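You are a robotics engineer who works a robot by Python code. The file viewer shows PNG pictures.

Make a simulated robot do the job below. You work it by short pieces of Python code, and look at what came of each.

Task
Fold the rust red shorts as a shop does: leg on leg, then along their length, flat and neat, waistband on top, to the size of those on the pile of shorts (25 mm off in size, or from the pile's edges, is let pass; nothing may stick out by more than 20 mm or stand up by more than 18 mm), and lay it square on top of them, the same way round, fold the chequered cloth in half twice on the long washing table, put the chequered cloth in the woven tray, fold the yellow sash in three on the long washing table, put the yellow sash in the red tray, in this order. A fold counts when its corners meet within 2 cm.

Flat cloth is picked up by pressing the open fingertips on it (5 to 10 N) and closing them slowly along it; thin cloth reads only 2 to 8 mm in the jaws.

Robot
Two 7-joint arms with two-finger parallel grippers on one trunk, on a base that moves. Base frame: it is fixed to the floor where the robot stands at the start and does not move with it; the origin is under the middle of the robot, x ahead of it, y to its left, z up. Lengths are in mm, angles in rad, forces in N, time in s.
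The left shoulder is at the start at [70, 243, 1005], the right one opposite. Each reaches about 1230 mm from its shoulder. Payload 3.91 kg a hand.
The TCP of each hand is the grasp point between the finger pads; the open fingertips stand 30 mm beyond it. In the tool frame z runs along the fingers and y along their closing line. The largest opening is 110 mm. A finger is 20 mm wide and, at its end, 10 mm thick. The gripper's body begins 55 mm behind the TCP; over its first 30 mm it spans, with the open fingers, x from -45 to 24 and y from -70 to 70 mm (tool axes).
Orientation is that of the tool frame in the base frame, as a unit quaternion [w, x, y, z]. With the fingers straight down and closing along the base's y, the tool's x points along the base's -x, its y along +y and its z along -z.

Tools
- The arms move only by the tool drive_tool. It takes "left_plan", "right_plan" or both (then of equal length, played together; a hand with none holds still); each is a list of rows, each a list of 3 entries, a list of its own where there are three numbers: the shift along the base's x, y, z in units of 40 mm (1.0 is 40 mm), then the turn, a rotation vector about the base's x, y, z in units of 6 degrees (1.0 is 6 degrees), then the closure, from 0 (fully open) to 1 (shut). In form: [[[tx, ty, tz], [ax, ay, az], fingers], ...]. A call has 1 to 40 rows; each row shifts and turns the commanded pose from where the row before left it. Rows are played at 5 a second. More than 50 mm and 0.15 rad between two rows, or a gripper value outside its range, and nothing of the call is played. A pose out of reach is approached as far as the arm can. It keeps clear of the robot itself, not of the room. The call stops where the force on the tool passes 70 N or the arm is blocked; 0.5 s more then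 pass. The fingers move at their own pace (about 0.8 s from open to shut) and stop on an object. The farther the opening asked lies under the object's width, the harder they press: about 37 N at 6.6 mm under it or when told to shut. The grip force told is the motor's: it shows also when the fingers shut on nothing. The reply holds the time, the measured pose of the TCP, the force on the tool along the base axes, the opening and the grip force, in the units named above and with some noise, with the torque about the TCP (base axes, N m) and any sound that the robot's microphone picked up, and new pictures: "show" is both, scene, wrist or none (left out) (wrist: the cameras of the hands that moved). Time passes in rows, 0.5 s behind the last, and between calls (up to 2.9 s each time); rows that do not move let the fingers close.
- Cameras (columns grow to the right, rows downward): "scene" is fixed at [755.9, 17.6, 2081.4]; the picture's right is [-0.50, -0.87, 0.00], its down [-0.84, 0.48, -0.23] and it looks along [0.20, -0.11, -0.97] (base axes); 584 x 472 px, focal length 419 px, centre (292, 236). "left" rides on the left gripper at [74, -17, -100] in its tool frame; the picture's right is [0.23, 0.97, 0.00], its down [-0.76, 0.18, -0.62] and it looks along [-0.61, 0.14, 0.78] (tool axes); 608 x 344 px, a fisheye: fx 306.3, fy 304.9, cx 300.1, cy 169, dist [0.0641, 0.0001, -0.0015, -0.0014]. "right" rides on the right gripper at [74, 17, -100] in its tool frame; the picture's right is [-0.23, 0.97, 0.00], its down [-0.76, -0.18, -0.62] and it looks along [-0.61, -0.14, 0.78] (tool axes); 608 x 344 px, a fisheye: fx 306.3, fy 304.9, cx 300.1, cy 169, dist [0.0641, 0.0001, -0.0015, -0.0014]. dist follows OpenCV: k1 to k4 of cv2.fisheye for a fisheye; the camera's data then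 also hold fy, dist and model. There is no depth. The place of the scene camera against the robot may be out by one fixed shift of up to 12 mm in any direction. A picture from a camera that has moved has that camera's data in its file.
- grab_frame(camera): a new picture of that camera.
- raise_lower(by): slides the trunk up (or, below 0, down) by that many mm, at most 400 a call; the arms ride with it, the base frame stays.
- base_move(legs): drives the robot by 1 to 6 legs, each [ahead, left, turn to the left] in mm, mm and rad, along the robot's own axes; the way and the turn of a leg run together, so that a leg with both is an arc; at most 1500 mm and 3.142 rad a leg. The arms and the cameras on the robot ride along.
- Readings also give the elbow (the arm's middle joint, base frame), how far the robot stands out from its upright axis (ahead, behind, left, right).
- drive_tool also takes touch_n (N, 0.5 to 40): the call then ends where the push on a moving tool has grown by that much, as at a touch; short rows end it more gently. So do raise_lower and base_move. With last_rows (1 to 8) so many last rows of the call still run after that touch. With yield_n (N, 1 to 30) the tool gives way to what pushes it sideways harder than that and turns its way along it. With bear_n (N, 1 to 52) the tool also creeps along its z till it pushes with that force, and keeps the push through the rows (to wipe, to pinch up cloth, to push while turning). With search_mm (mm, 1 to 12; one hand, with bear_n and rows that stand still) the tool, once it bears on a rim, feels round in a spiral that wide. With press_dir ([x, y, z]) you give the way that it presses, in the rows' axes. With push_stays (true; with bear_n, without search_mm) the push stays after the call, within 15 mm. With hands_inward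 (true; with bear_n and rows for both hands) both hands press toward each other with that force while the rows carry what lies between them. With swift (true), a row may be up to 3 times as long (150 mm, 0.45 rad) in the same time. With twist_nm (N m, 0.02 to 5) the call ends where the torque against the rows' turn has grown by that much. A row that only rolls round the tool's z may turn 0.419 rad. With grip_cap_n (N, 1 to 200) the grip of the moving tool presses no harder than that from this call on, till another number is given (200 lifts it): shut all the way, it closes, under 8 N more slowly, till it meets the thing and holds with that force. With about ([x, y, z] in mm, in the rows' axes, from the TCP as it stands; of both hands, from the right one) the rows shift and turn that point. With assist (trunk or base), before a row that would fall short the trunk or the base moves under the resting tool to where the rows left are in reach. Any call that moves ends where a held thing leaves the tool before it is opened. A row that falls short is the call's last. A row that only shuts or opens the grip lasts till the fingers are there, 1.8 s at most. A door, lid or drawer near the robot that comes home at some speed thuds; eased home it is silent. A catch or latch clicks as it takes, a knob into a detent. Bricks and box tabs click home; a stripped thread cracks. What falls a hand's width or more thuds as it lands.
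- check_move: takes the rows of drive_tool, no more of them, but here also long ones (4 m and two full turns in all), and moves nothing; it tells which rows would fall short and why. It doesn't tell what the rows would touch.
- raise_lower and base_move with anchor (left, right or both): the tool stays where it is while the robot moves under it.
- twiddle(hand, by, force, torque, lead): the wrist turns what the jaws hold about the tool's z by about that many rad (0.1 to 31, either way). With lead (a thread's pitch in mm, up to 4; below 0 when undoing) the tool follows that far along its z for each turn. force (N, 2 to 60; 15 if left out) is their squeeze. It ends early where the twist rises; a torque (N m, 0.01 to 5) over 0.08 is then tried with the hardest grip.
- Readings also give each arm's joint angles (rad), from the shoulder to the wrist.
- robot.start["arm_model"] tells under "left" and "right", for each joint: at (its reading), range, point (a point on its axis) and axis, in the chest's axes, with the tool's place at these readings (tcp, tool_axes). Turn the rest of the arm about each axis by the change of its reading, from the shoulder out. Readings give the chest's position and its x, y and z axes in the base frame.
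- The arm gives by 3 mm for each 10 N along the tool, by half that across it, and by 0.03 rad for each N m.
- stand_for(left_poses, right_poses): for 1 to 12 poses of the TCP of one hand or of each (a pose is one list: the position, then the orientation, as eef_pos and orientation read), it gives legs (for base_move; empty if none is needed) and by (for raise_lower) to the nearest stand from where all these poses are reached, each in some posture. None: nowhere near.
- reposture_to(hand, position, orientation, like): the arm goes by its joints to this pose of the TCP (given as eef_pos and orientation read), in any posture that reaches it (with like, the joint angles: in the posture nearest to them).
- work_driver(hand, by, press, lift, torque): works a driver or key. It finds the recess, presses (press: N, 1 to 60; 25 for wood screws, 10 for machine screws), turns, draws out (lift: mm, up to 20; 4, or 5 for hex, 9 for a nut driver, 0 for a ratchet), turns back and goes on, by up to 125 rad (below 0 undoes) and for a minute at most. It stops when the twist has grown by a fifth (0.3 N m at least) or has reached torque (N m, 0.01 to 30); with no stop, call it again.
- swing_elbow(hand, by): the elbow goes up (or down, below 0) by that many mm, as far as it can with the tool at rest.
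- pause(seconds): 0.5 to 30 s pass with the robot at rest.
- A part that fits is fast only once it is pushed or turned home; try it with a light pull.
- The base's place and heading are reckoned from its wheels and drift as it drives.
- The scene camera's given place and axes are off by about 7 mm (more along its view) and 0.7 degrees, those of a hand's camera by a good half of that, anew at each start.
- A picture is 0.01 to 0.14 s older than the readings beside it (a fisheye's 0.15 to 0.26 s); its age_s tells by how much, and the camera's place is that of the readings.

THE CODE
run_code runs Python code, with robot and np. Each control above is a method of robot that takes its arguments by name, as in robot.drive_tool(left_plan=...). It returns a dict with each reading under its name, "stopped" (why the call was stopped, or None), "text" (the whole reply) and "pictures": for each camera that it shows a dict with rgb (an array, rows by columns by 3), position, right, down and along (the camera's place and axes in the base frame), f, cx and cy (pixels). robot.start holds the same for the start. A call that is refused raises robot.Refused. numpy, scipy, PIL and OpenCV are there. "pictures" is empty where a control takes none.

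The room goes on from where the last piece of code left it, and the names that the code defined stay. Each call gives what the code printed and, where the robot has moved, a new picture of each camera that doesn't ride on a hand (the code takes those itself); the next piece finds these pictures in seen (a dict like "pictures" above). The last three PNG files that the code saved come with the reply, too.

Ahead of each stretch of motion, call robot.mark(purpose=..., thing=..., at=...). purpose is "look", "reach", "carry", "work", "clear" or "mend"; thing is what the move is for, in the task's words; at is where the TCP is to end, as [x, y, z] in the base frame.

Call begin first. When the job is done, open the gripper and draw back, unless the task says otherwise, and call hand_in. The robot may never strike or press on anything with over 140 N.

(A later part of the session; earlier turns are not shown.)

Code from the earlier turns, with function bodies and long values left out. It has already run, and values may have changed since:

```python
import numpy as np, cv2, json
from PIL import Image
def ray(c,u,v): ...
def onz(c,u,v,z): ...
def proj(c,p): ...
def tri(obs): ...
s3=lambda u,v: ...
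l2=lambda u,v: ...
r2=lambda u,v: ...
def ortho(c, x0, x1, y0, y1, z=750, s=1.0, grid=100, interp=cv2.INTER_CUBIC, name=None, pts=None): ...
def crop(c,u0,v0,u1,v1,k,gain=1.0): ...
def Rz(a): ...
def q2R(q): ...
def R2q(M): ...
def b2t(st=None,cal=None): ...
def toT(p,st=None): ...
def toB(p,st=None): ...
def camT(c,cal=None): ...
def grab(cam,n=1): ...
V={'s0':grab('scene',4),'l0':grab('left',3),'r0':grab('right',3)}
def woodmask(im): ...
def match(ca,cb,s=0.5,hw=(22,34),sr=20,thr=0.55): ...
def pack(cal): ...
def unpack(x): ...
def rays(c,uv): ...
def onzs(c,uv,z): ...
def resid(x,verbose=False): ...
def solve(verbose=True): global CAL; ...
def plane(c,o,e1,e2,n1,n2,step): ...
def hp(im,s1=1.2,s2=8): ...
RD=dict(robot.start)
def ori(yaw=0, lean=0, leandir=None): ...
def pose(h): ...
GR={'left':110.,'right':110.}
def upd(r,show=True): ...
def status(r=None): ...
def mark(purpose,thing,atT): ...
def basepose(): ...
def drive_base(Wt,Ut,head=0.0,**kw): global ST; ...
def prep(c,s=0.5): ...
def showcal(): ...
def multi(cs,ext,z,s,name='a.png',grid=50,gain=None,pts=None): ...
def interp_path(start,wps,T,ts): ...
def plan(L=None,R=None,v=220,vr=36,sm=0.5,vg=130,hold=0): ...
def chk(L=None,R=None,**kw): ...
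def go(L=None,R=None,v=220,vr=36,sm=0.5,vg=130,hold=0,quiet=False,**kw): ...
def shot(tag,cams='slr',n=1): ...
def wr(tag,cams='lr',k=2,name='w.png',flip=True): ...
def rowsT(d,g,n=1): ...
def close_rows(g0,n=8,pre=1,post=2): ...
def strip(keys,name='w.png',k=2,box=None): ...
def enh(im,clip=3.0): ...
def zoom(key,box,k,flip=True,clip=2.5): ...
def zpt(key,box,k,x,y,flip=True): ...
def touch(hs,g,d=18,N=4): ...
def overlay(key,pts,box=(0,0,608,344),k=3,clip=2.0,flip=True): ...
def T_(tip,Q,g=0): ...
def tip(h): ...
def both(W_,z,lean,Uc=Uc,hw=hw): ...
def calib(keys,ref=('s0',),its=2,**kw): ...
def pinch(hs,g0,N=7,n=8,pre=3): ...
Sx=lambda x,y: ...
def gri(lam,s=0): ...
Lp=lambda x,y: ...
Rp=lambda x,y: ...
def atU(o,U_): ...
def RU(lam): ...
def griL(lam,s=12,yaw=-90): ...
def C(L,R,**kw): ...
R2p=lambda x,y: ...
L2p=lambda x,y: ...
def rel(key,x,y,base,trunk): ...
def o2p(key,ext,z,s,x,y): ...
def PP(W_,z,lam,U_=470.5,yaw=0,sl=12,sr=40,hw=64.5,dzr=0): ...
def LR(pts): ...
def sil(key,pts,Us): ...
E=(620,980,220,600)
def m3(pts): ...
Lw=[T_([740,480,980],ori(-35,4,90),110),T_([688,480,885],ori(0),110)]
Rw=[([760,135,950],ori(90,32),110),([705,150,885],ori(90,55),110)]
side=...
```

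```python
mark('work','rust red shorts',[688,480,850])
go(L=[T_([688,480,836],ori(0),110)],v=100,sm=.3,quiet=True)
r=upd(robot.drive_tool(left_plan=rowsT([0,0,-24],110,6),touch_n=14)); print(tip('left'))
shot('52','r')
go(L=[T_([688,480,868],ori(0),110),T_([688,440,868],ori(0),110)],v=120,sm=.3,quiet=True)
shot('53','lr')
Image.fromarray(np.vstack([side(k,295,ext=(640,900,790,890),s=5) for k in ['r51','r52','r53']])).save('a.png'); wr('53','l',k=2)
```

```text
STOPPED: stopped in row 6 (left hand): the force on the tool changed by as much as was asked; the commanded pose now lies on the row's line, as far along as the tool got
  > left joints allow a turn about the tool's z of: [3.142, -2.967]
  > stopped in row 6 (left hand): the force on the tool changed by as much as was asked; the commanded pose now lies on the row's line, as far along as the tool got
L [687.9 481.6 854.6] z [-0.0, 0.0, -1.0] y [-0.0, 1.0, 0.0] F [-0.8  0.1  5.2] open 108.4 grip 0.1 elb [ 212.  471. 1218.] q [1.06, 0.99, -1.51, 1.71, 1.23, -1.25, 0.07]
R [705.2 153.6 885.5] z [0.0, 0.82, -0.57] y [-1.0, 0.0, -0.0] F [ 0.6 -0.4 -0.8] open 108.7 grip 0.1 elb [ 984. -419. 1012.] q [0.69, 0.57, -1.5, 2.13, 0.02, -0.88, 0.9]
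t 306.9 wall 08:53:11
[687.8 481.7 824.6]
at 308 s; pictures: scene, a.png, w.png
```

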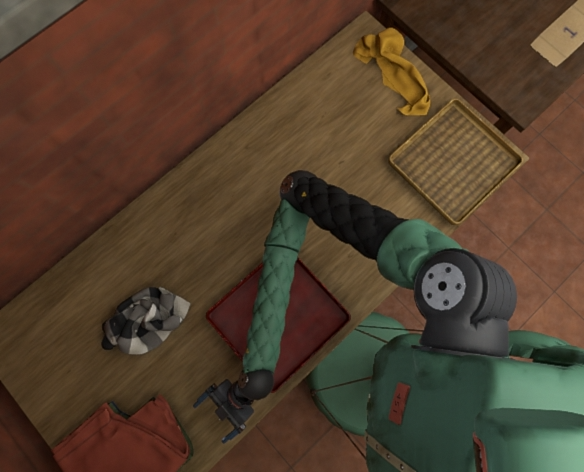

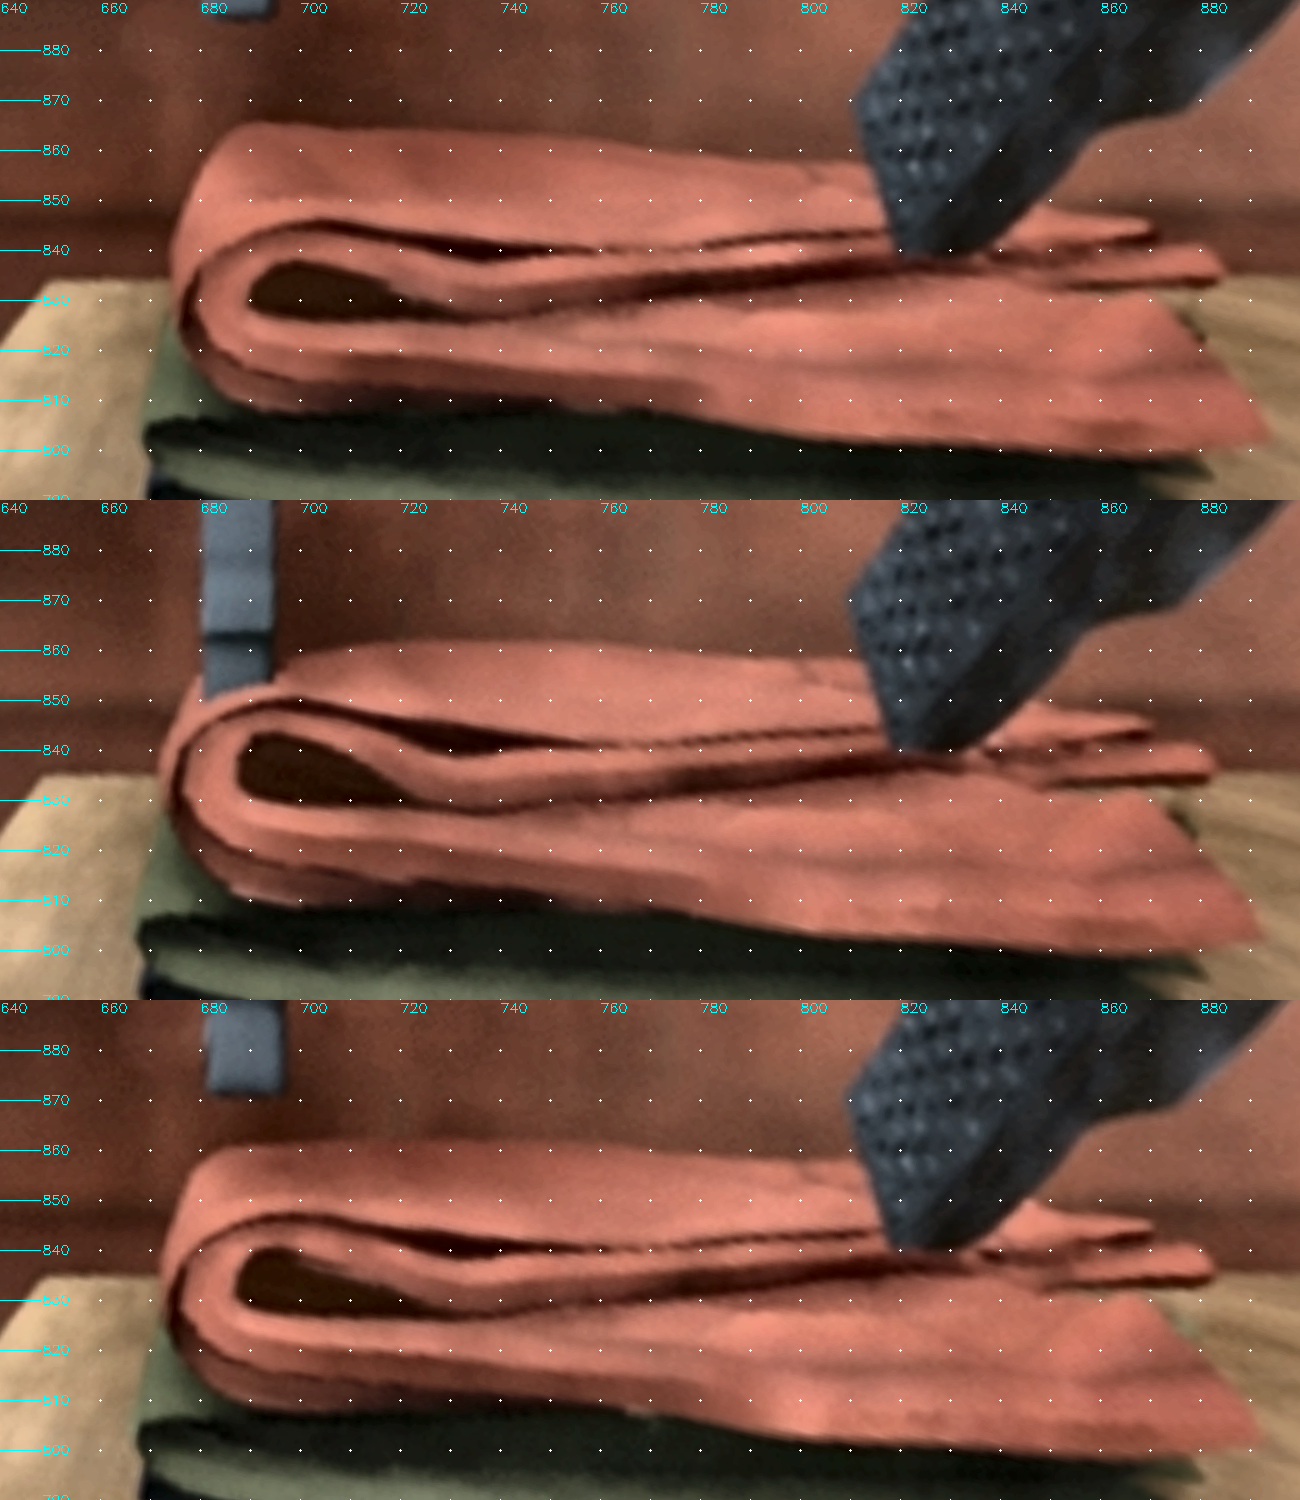

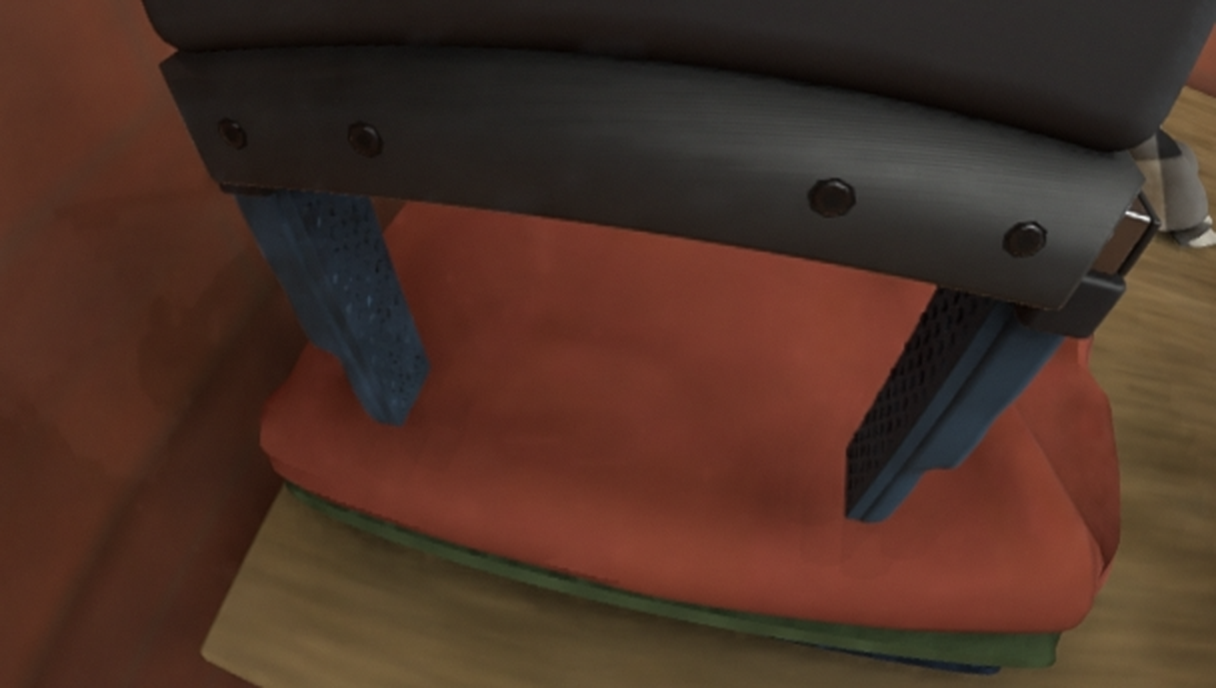

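```python
def dabs(h,pts,zlo,zhi,Q,g,dwell=0.4,v=110):
    # pts: (W,U) list; continuous pats
    rows=[];cur=tip(h); M,t=b2t()
    def to(p,n):
        nonlocal cur
        s=(1-np.cos(np.pi*np.arange(n+1)/n))/2
        for i in range(n): rows.append([(M.T@((p-cur)*(s[i+1]-s[i]))/40).tolist(),[0,0,0],1-g/110])
        cur=p
    for w,u in pts:
        p=np.array([w,u,zhi*1.]); d=np.linalg.norm(p-cur)
        if d>2: to(p,max(1,int(np.ceil(d/28))))
        to(np.array([w,u,zlo*1.]),3)
        for i in range(int(round(dwell/.2))): rows.append([[0,0,0],[0,0,0],1-g/110])
        to(np.array([w,u,zhi*1.]),2)
    for i in range(0,len(rows),40):
        r=upd(robot.drive_tool(**{h+'_plan':rows[i:i+40]}),False)
        if r['stopped']: break
    status(r); return r
dabs('left',[(680,440),(680,400),(682,363)],819,858,ori(0),110,dwell=.6)
shot('54','lr')
Image.fromarray(np.vstack([side(k,295,ext=(640,900,790,890),s=5) for k in ['r51','r54']])).save('a.png'); wr('54','l',k=2)
```

```text
> left joints allow a turn about the tool's z of: [3.316, -2.793]
L [678.2 363.1 886.2] z [0.0, -0.0, -1.0] y [-0.01, 1.0, -0.0] F [ 0.5 -0.3  0.4] open 108.5 grip 0.0 elb [ 205.  471. 1217.] q [1.05, 1.0, -1.52, 1.96, 1.15, -1.32, 0.32]
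R [703.7 153.2 885.1] z [0.0, 0.82, -0.57] y [-1.0, 0.0, -0.0] F [ 0.   0.  -0.1] open 108.7 grip 0.1 elb [ 985. -423. 1010.] q [0.69, 0.57, -1.5, 2.13, 0.02, -0.88, 0.9]
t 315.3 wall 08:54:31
at 315 s; pictures: scene, a.png, w.png
```

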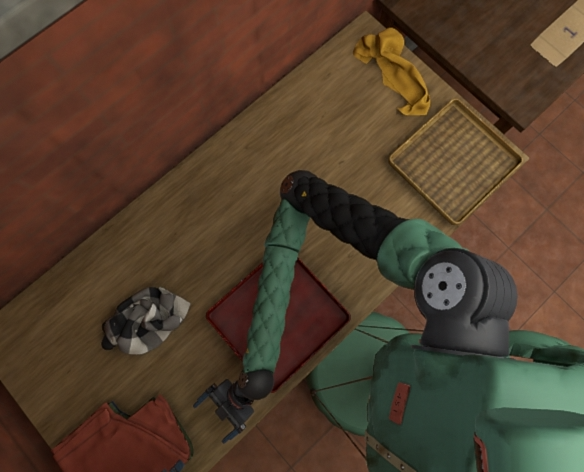

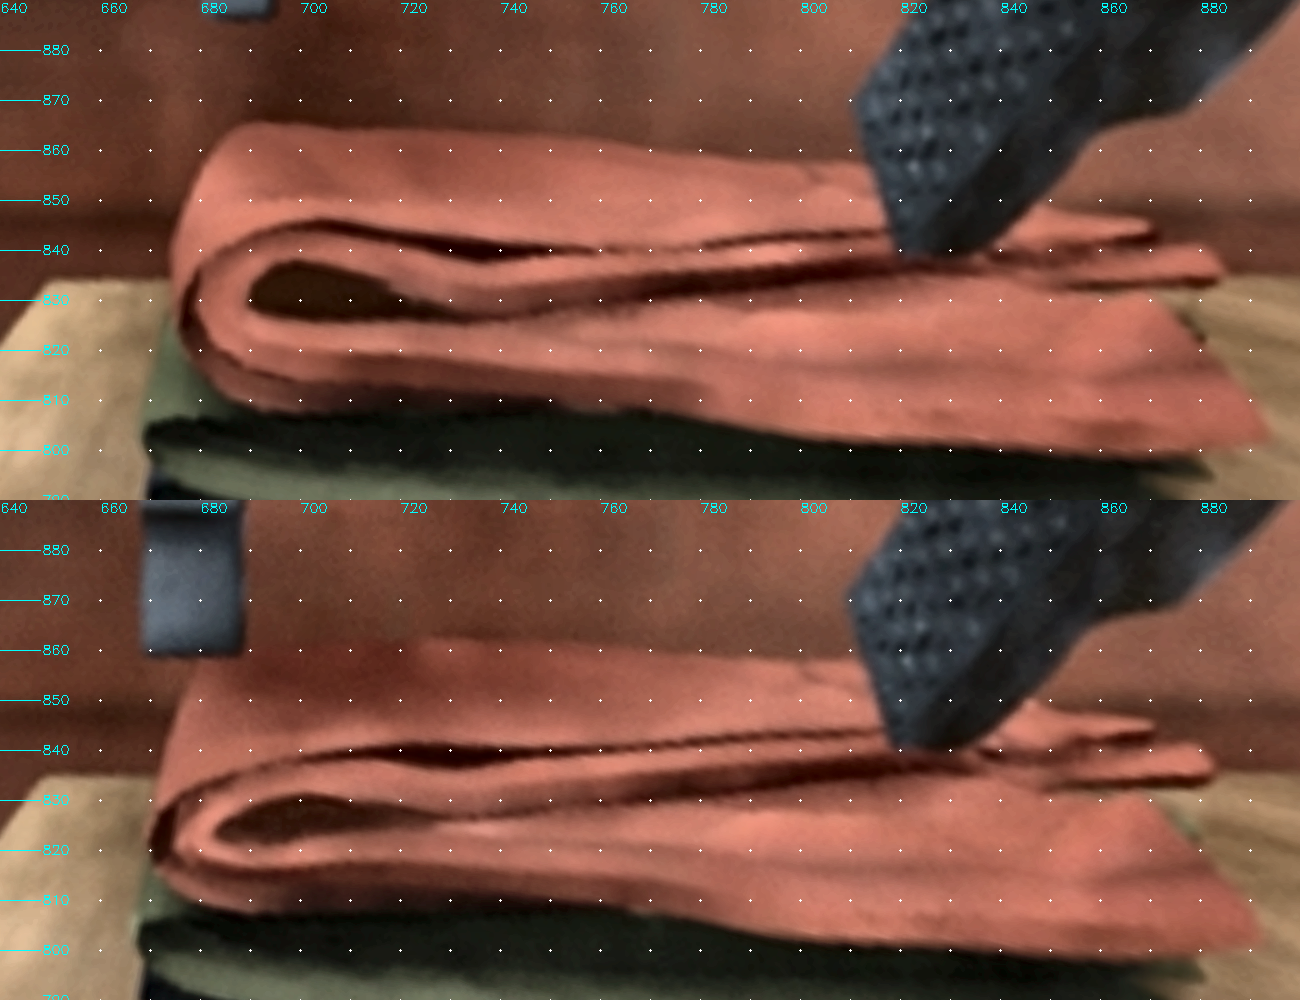

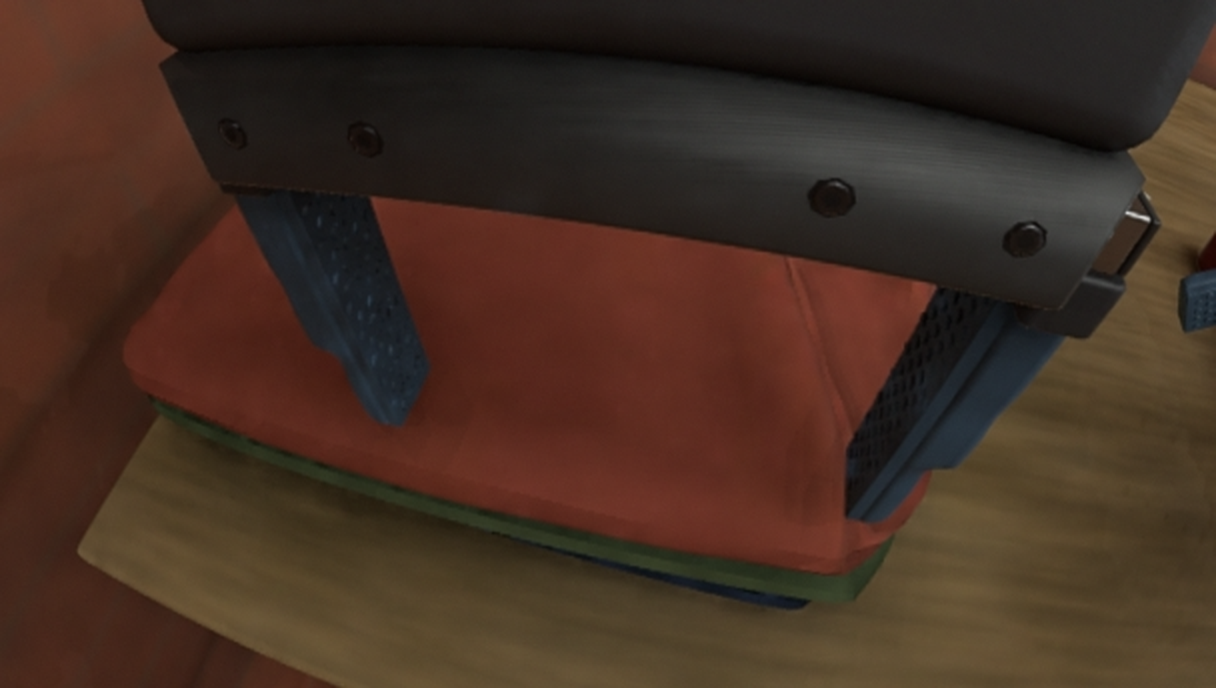

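```python
Q=ori(90,14)
Lw=[T_([700,440,885],ori(45,7,90),110),T_([755,548,868],Q,110)]
if C(Lw,None,v=200):
    mark('work','rust red shorts',Lw[-1][0])
    go(Lw,v=200,vr=41,quiet=True); print(RD['left_elbow'],toT(RD['left_elbow']))
    dabs('left',[(755,550),(795,552),(835,553)],819,858,Q,110,dwell=.6)
    shot('55','lr')
    Image.fromarray(np.vstack([side(k,555,ext=(640,1000,790,890),s=4) for k in ['r51','r54','r55']])).save('a.png'); wr('55','l',k=2)
```

```text
every row is in reach 
[148.2, 510.5, 1195.6] [ 262.6  465.4 1195.6]
  > left joints allow a turn about the tool's z of: [4.712, -2.269]
L [834.8 545.4 884.7] z [0.0, 0.24, -0.97] y [-1.0, 0.01, -0.0] F [-0.8  0.5 -0.2] open 108.5 grip 0.0 elb [ 342.  456. 1173.] q [1.06, 0.74, -1.34, 1.44, 0.96, -1.4, 1.6]
R [703.7 153.  885.2] z [0.0, 0.82, -0.57] y [-1.0, 0.0, -0.0] F [-0.1  0.3  0.2] open 108.7 grip 0.1 elb [ 983. -421. 1011.] q [0.69, 0.57, -1.5, 2.14, 0.02, -0.89, 0.9]
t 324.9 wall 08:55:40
at 325 s; pictures: scene, a.png, w.png
```

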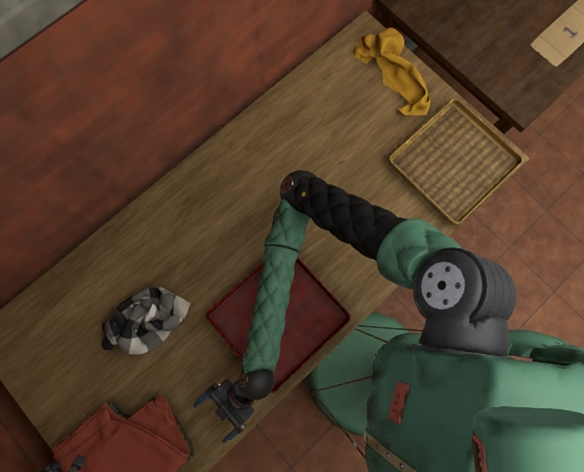

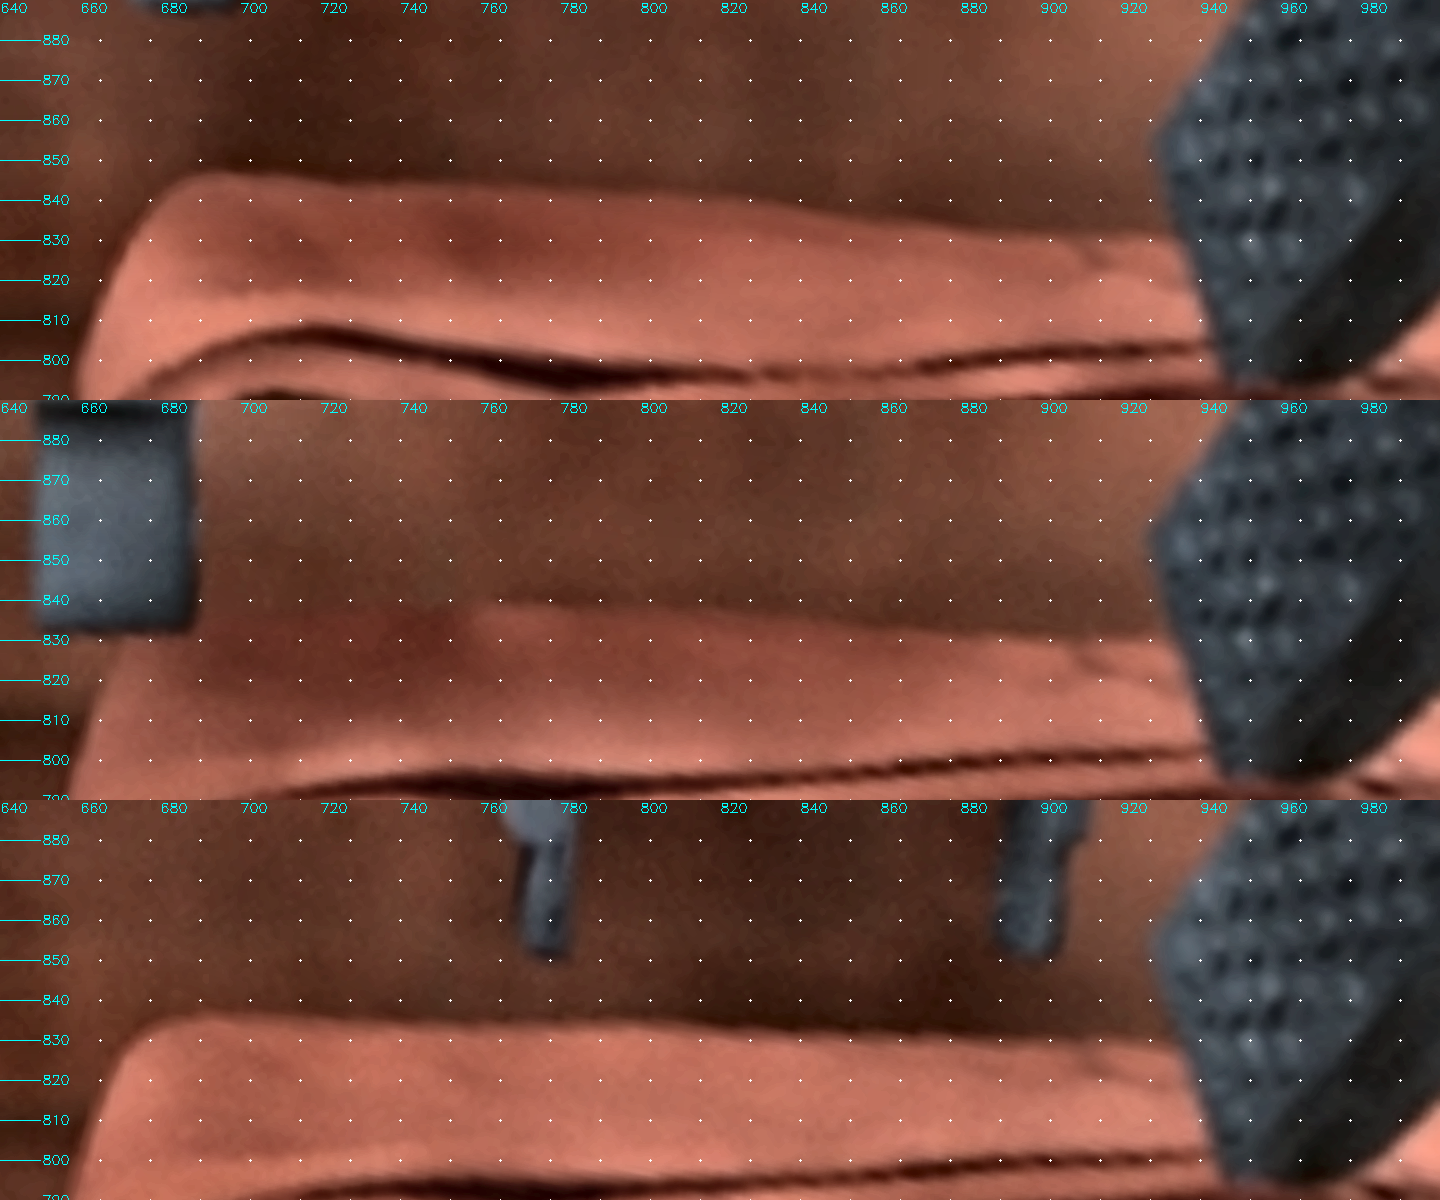

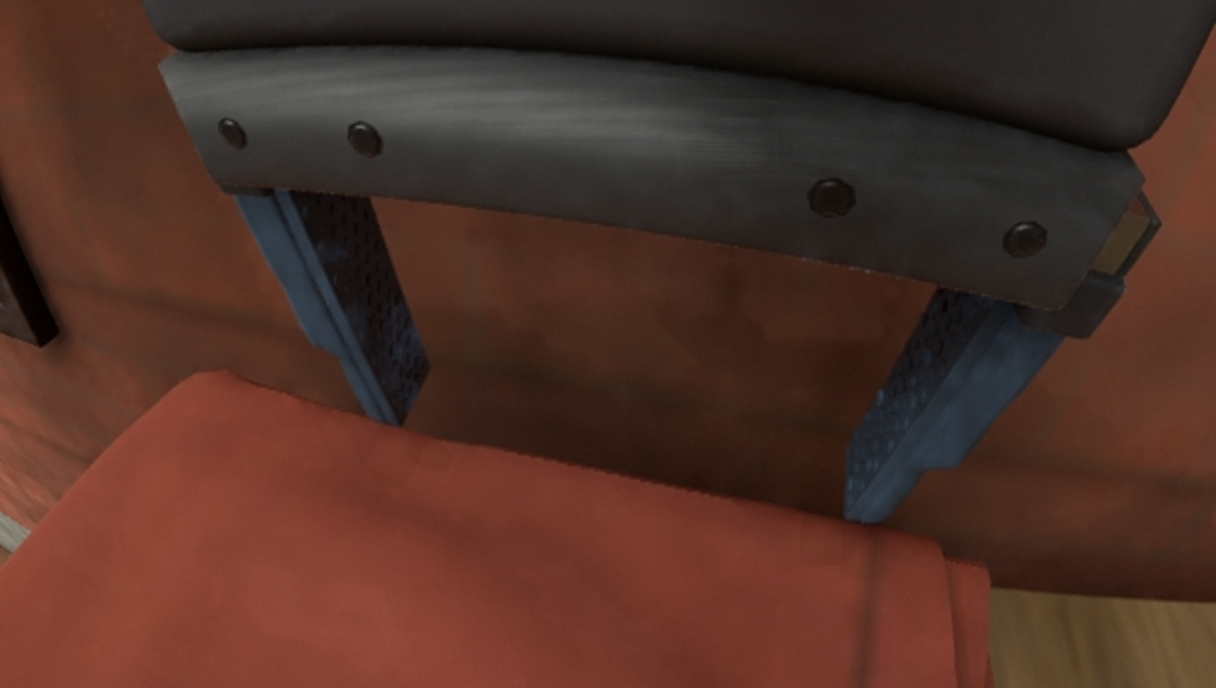

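```python
Lw=[T_([850,480,930],ori(70,10,90),110),([960,300,990],ori(-20,0),110)]
Rw=[([790,90,950],ori(80,35),110),([960,20,960],ori(50,8),110)]
if C(Lw,Rw,v=200):
    mark('reach','chequered cloth',Rw[-1][0])
    go(Lw,Rw,v=200,vr=41)
    shot('56','slr',3); wr('56','lr',k=2)
    Image.fromarray(zoom('s45',(95,275,200,365),12,False,1.5)).save('a.png')
```

```text
every row is in reach 
  > left joints allow a turn about the tool's z of: [2.967, -3.316]
  > right joints allow a turn about the tool's z of: [2.443, -4.189]
L [959.8 300.8 991.9] z [0.0, 0.0, -1.0] y [0.34, 0.94, 0.0] F [-1.2 -0.2 -0.5] open 108.5 grip 0.1 elb [ 471.  438. 1229.] q [1.26, 0.53, -1.48, 1.6, 1.3, -1.5, 0.02]
R [961.5  20.3 960.8] z [0.09, 0.11, -0.99] y [-0.77, 0.64, 0.0] F [0.5 0.5 0.7] open 108.7 grip 0.1 elb [1074. -486. 1155.] q [0.96, 0.82, -1.31, 2.1, 0.99, -1.53, 1.04]
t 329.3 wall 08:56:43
at 329 s; pictures: scene, w.png, a.png
```

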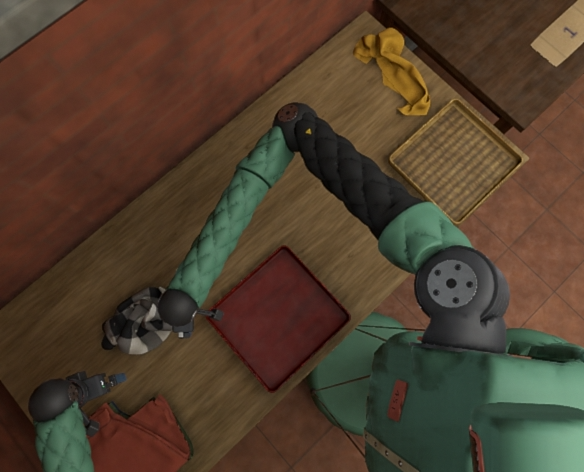

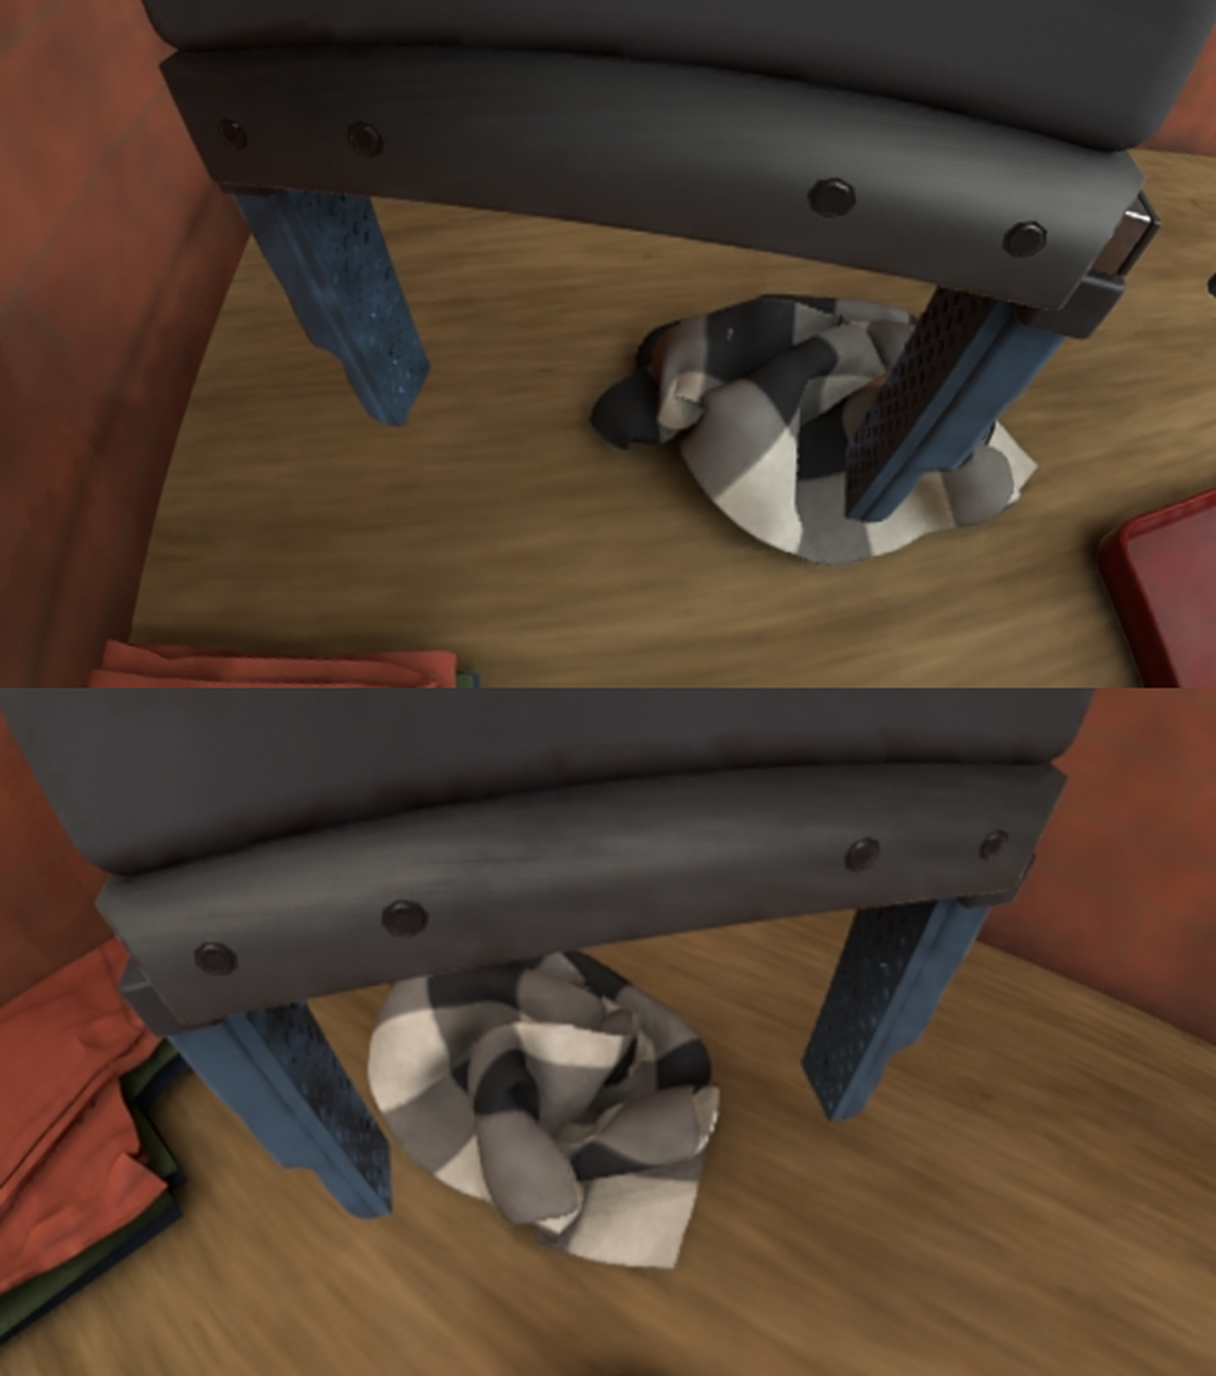

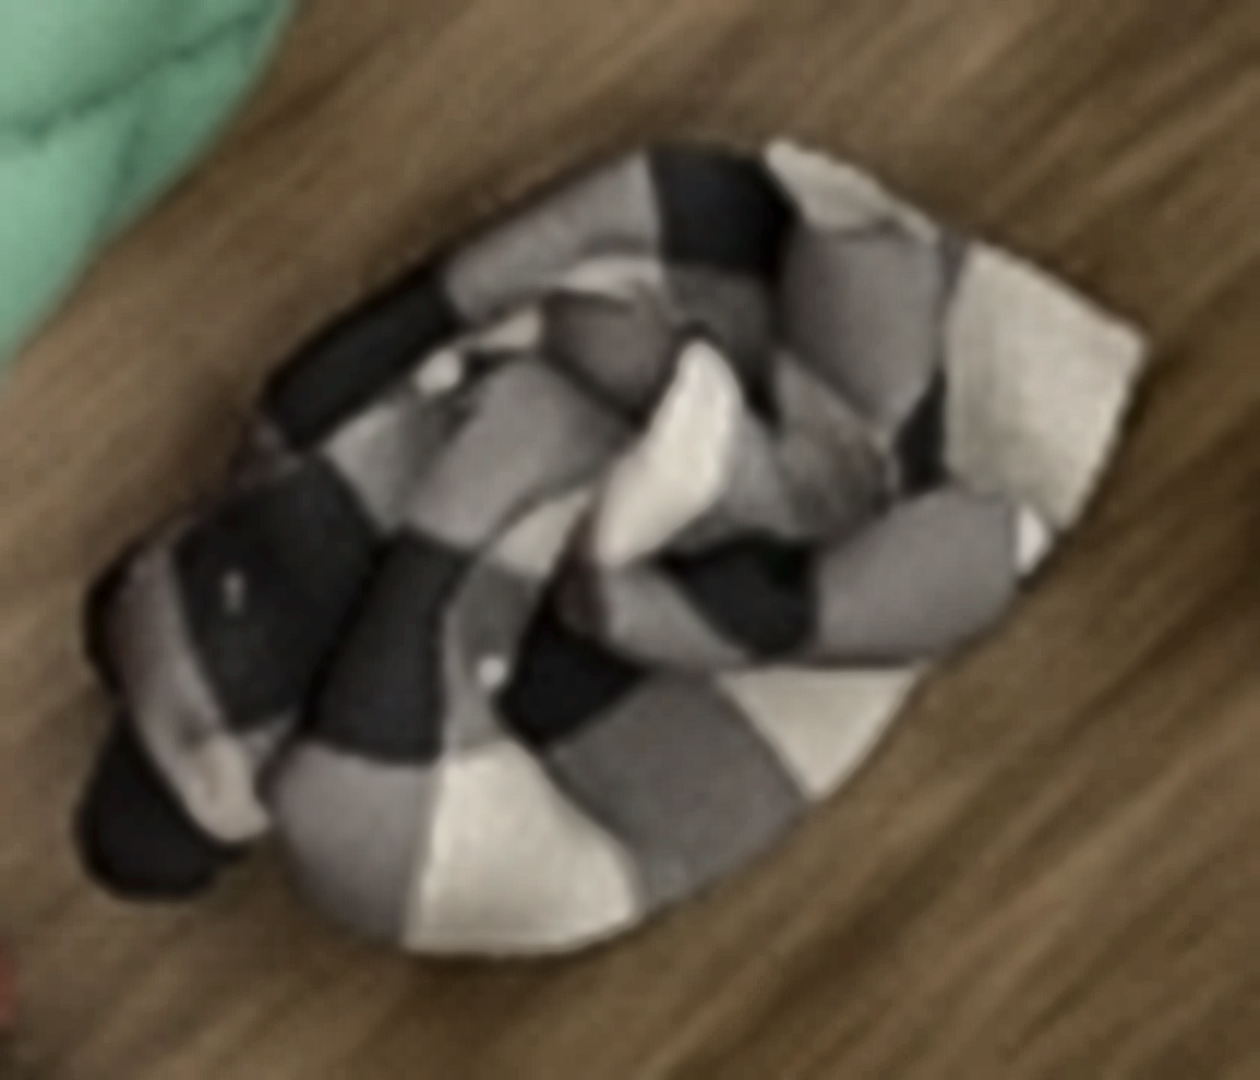

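```python
calib(['l56','r56'],ref=('s0',))
multi([V['s45'],V['r56']],(950,1120,-10,160),785,5.5,grid=20)
```

```text
l56 s0 16 [ 0.2 -1. ] [0.2 1.3]
r56 s0 10 [0.2 0.3] [0.4 1.7]
stand [-2.0364, 1.3479, -0.006] z 779.3
at 329 s; pictures: a.png
```

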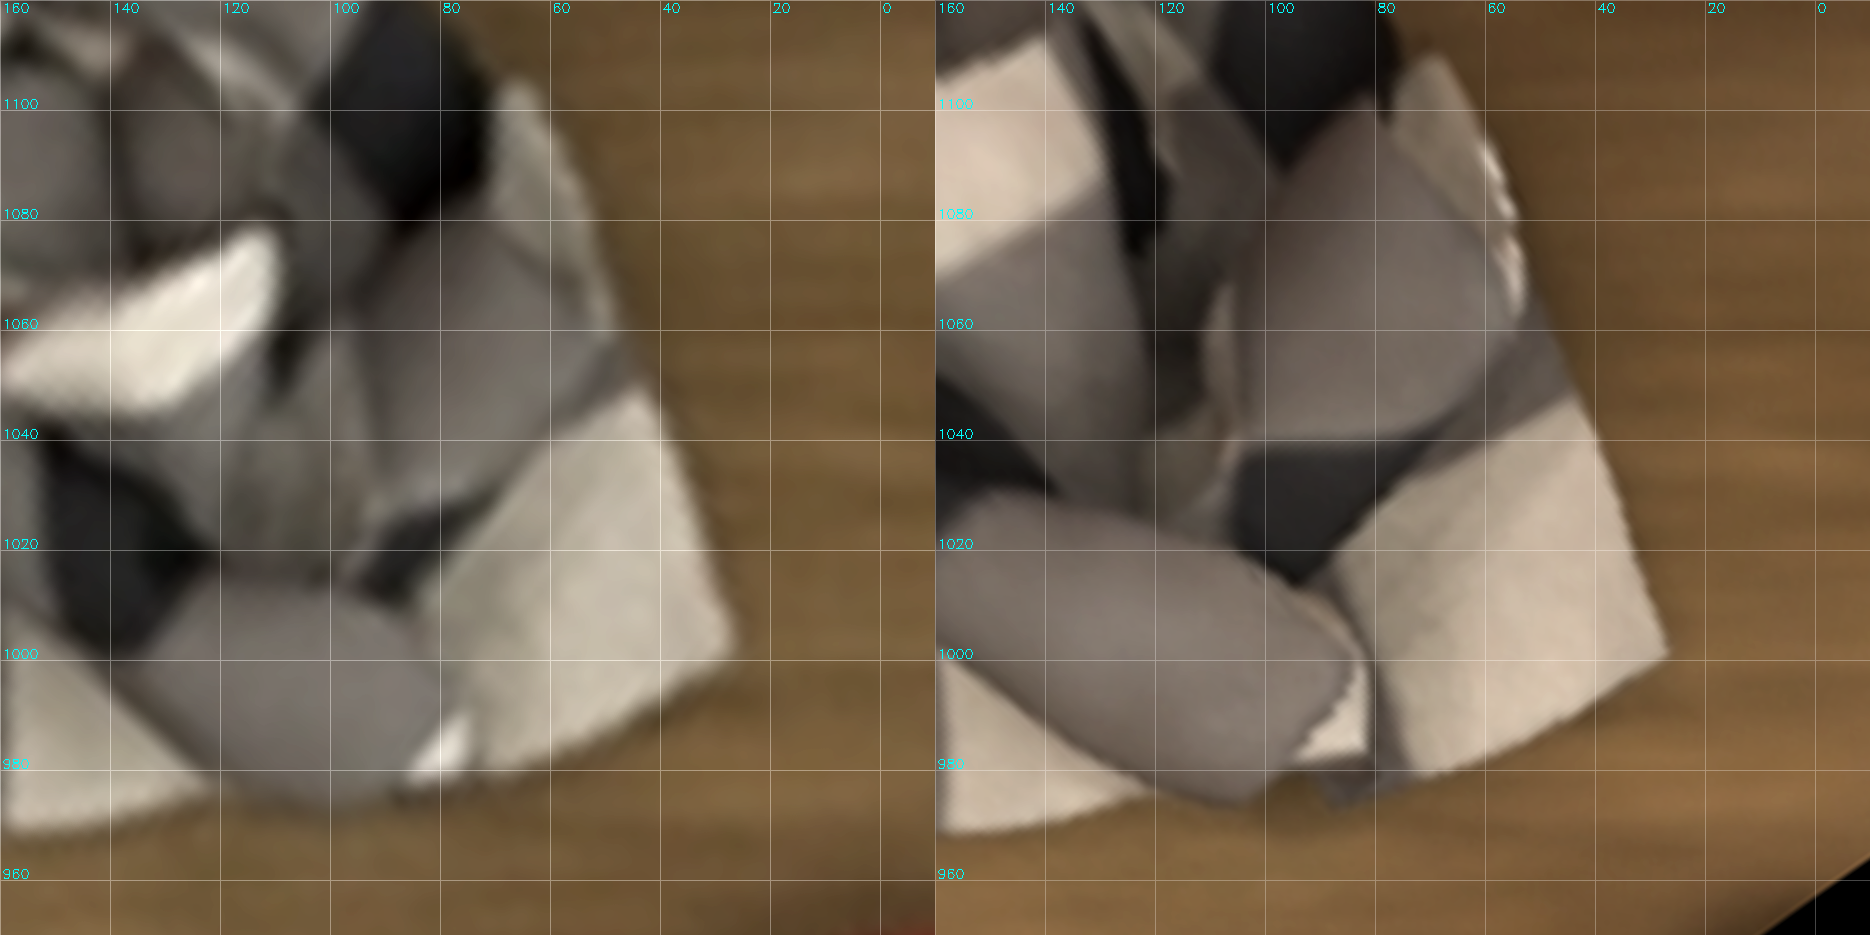

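```python
ZT=779.5
mark('reach','chequered cloth',[1013,58,811])
go(R=[([1008,52,860],ori(68),50),([1013,57,815],ori(68),50)],v=[180,90],sm=.3,quiet=True)
shot('57','r'); pinch('right',50,N=8,n=10,pre=3); shot('58','r'); strip(['r57','r58'],box=(150,100,450,344))
```

```text
> right joints allow a turn about the tool's z of: [3.316, -3.665]
L [956.7 301.9 991.5] z [0.0, -0.0, -1.0] y [0.34, 0.94, 0.0] F [ 0.3  0.  -0.7] open 108.5 grip 0.1 elb [ 470.  441. 1231.] q [1.26, 0.53, -1.48, 1.59, 1.3, -1.5, 0.01]
R [1013.9   57.4  811.1] z [0.0, 0.0, -1.0] y [-0.92, 0.38, 0.0] F [0.7 1.1 7.2] open 0.2 grip 28.8 elb [1057. -435. 1117.] q [0.93, 0.7, -1.42, 1.74, 1.03, -1.38, 0.56]
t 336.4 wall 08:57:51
at 336 s; pictures: scene, w.png
```

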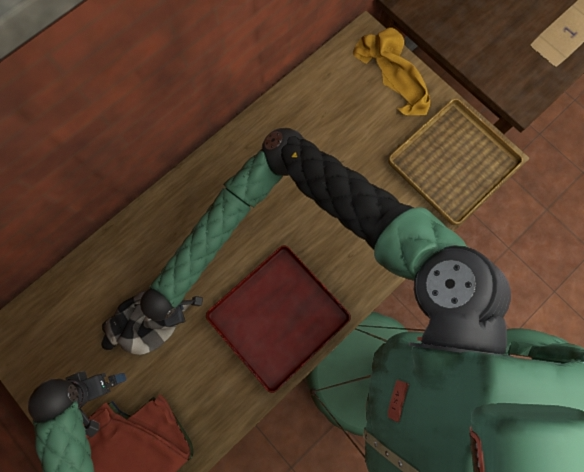

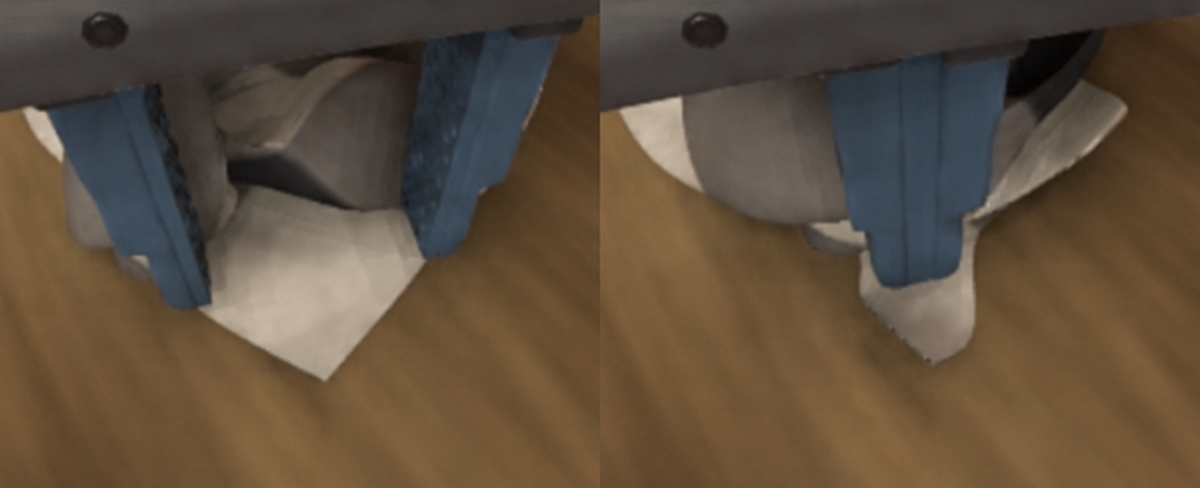

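```python
status()
shot('m0','slr',1)
wr('m0','lr',2)
multi(['sm0'],(880,1250,-100,400),790,2.5,50)
import inspect
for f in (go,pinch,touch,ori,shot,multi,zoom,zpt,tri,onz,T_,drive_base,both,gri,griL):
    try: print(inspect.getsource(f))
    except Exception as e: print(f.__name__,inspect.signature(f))
```

```text
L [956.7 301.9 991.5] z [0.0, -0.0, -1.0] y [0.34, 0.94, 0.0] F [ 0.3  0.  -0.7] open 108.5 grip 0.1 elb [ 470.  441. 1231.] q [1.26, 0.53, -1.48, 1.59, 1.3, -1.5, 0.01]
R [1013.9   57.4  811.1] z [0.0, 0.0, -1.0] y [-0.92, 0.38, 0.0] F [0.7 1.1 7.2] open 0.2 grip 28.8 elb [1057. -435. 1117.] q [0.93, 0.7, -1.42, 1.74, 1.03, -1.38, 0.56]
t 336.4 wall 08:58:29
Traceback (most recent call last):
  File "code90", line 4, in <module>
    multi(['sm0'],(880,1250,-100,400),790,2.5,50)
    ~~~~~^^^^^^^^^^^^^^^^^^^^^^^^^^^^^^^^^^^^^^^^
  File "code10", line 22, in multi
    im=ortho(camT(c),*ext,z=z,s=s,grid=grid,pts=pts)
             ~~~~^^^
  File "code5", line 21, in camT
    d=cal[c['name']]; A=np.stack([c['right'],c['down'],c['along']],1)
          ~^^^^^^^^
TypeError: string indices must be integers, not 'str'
at 336 s; pictures: w.png
```

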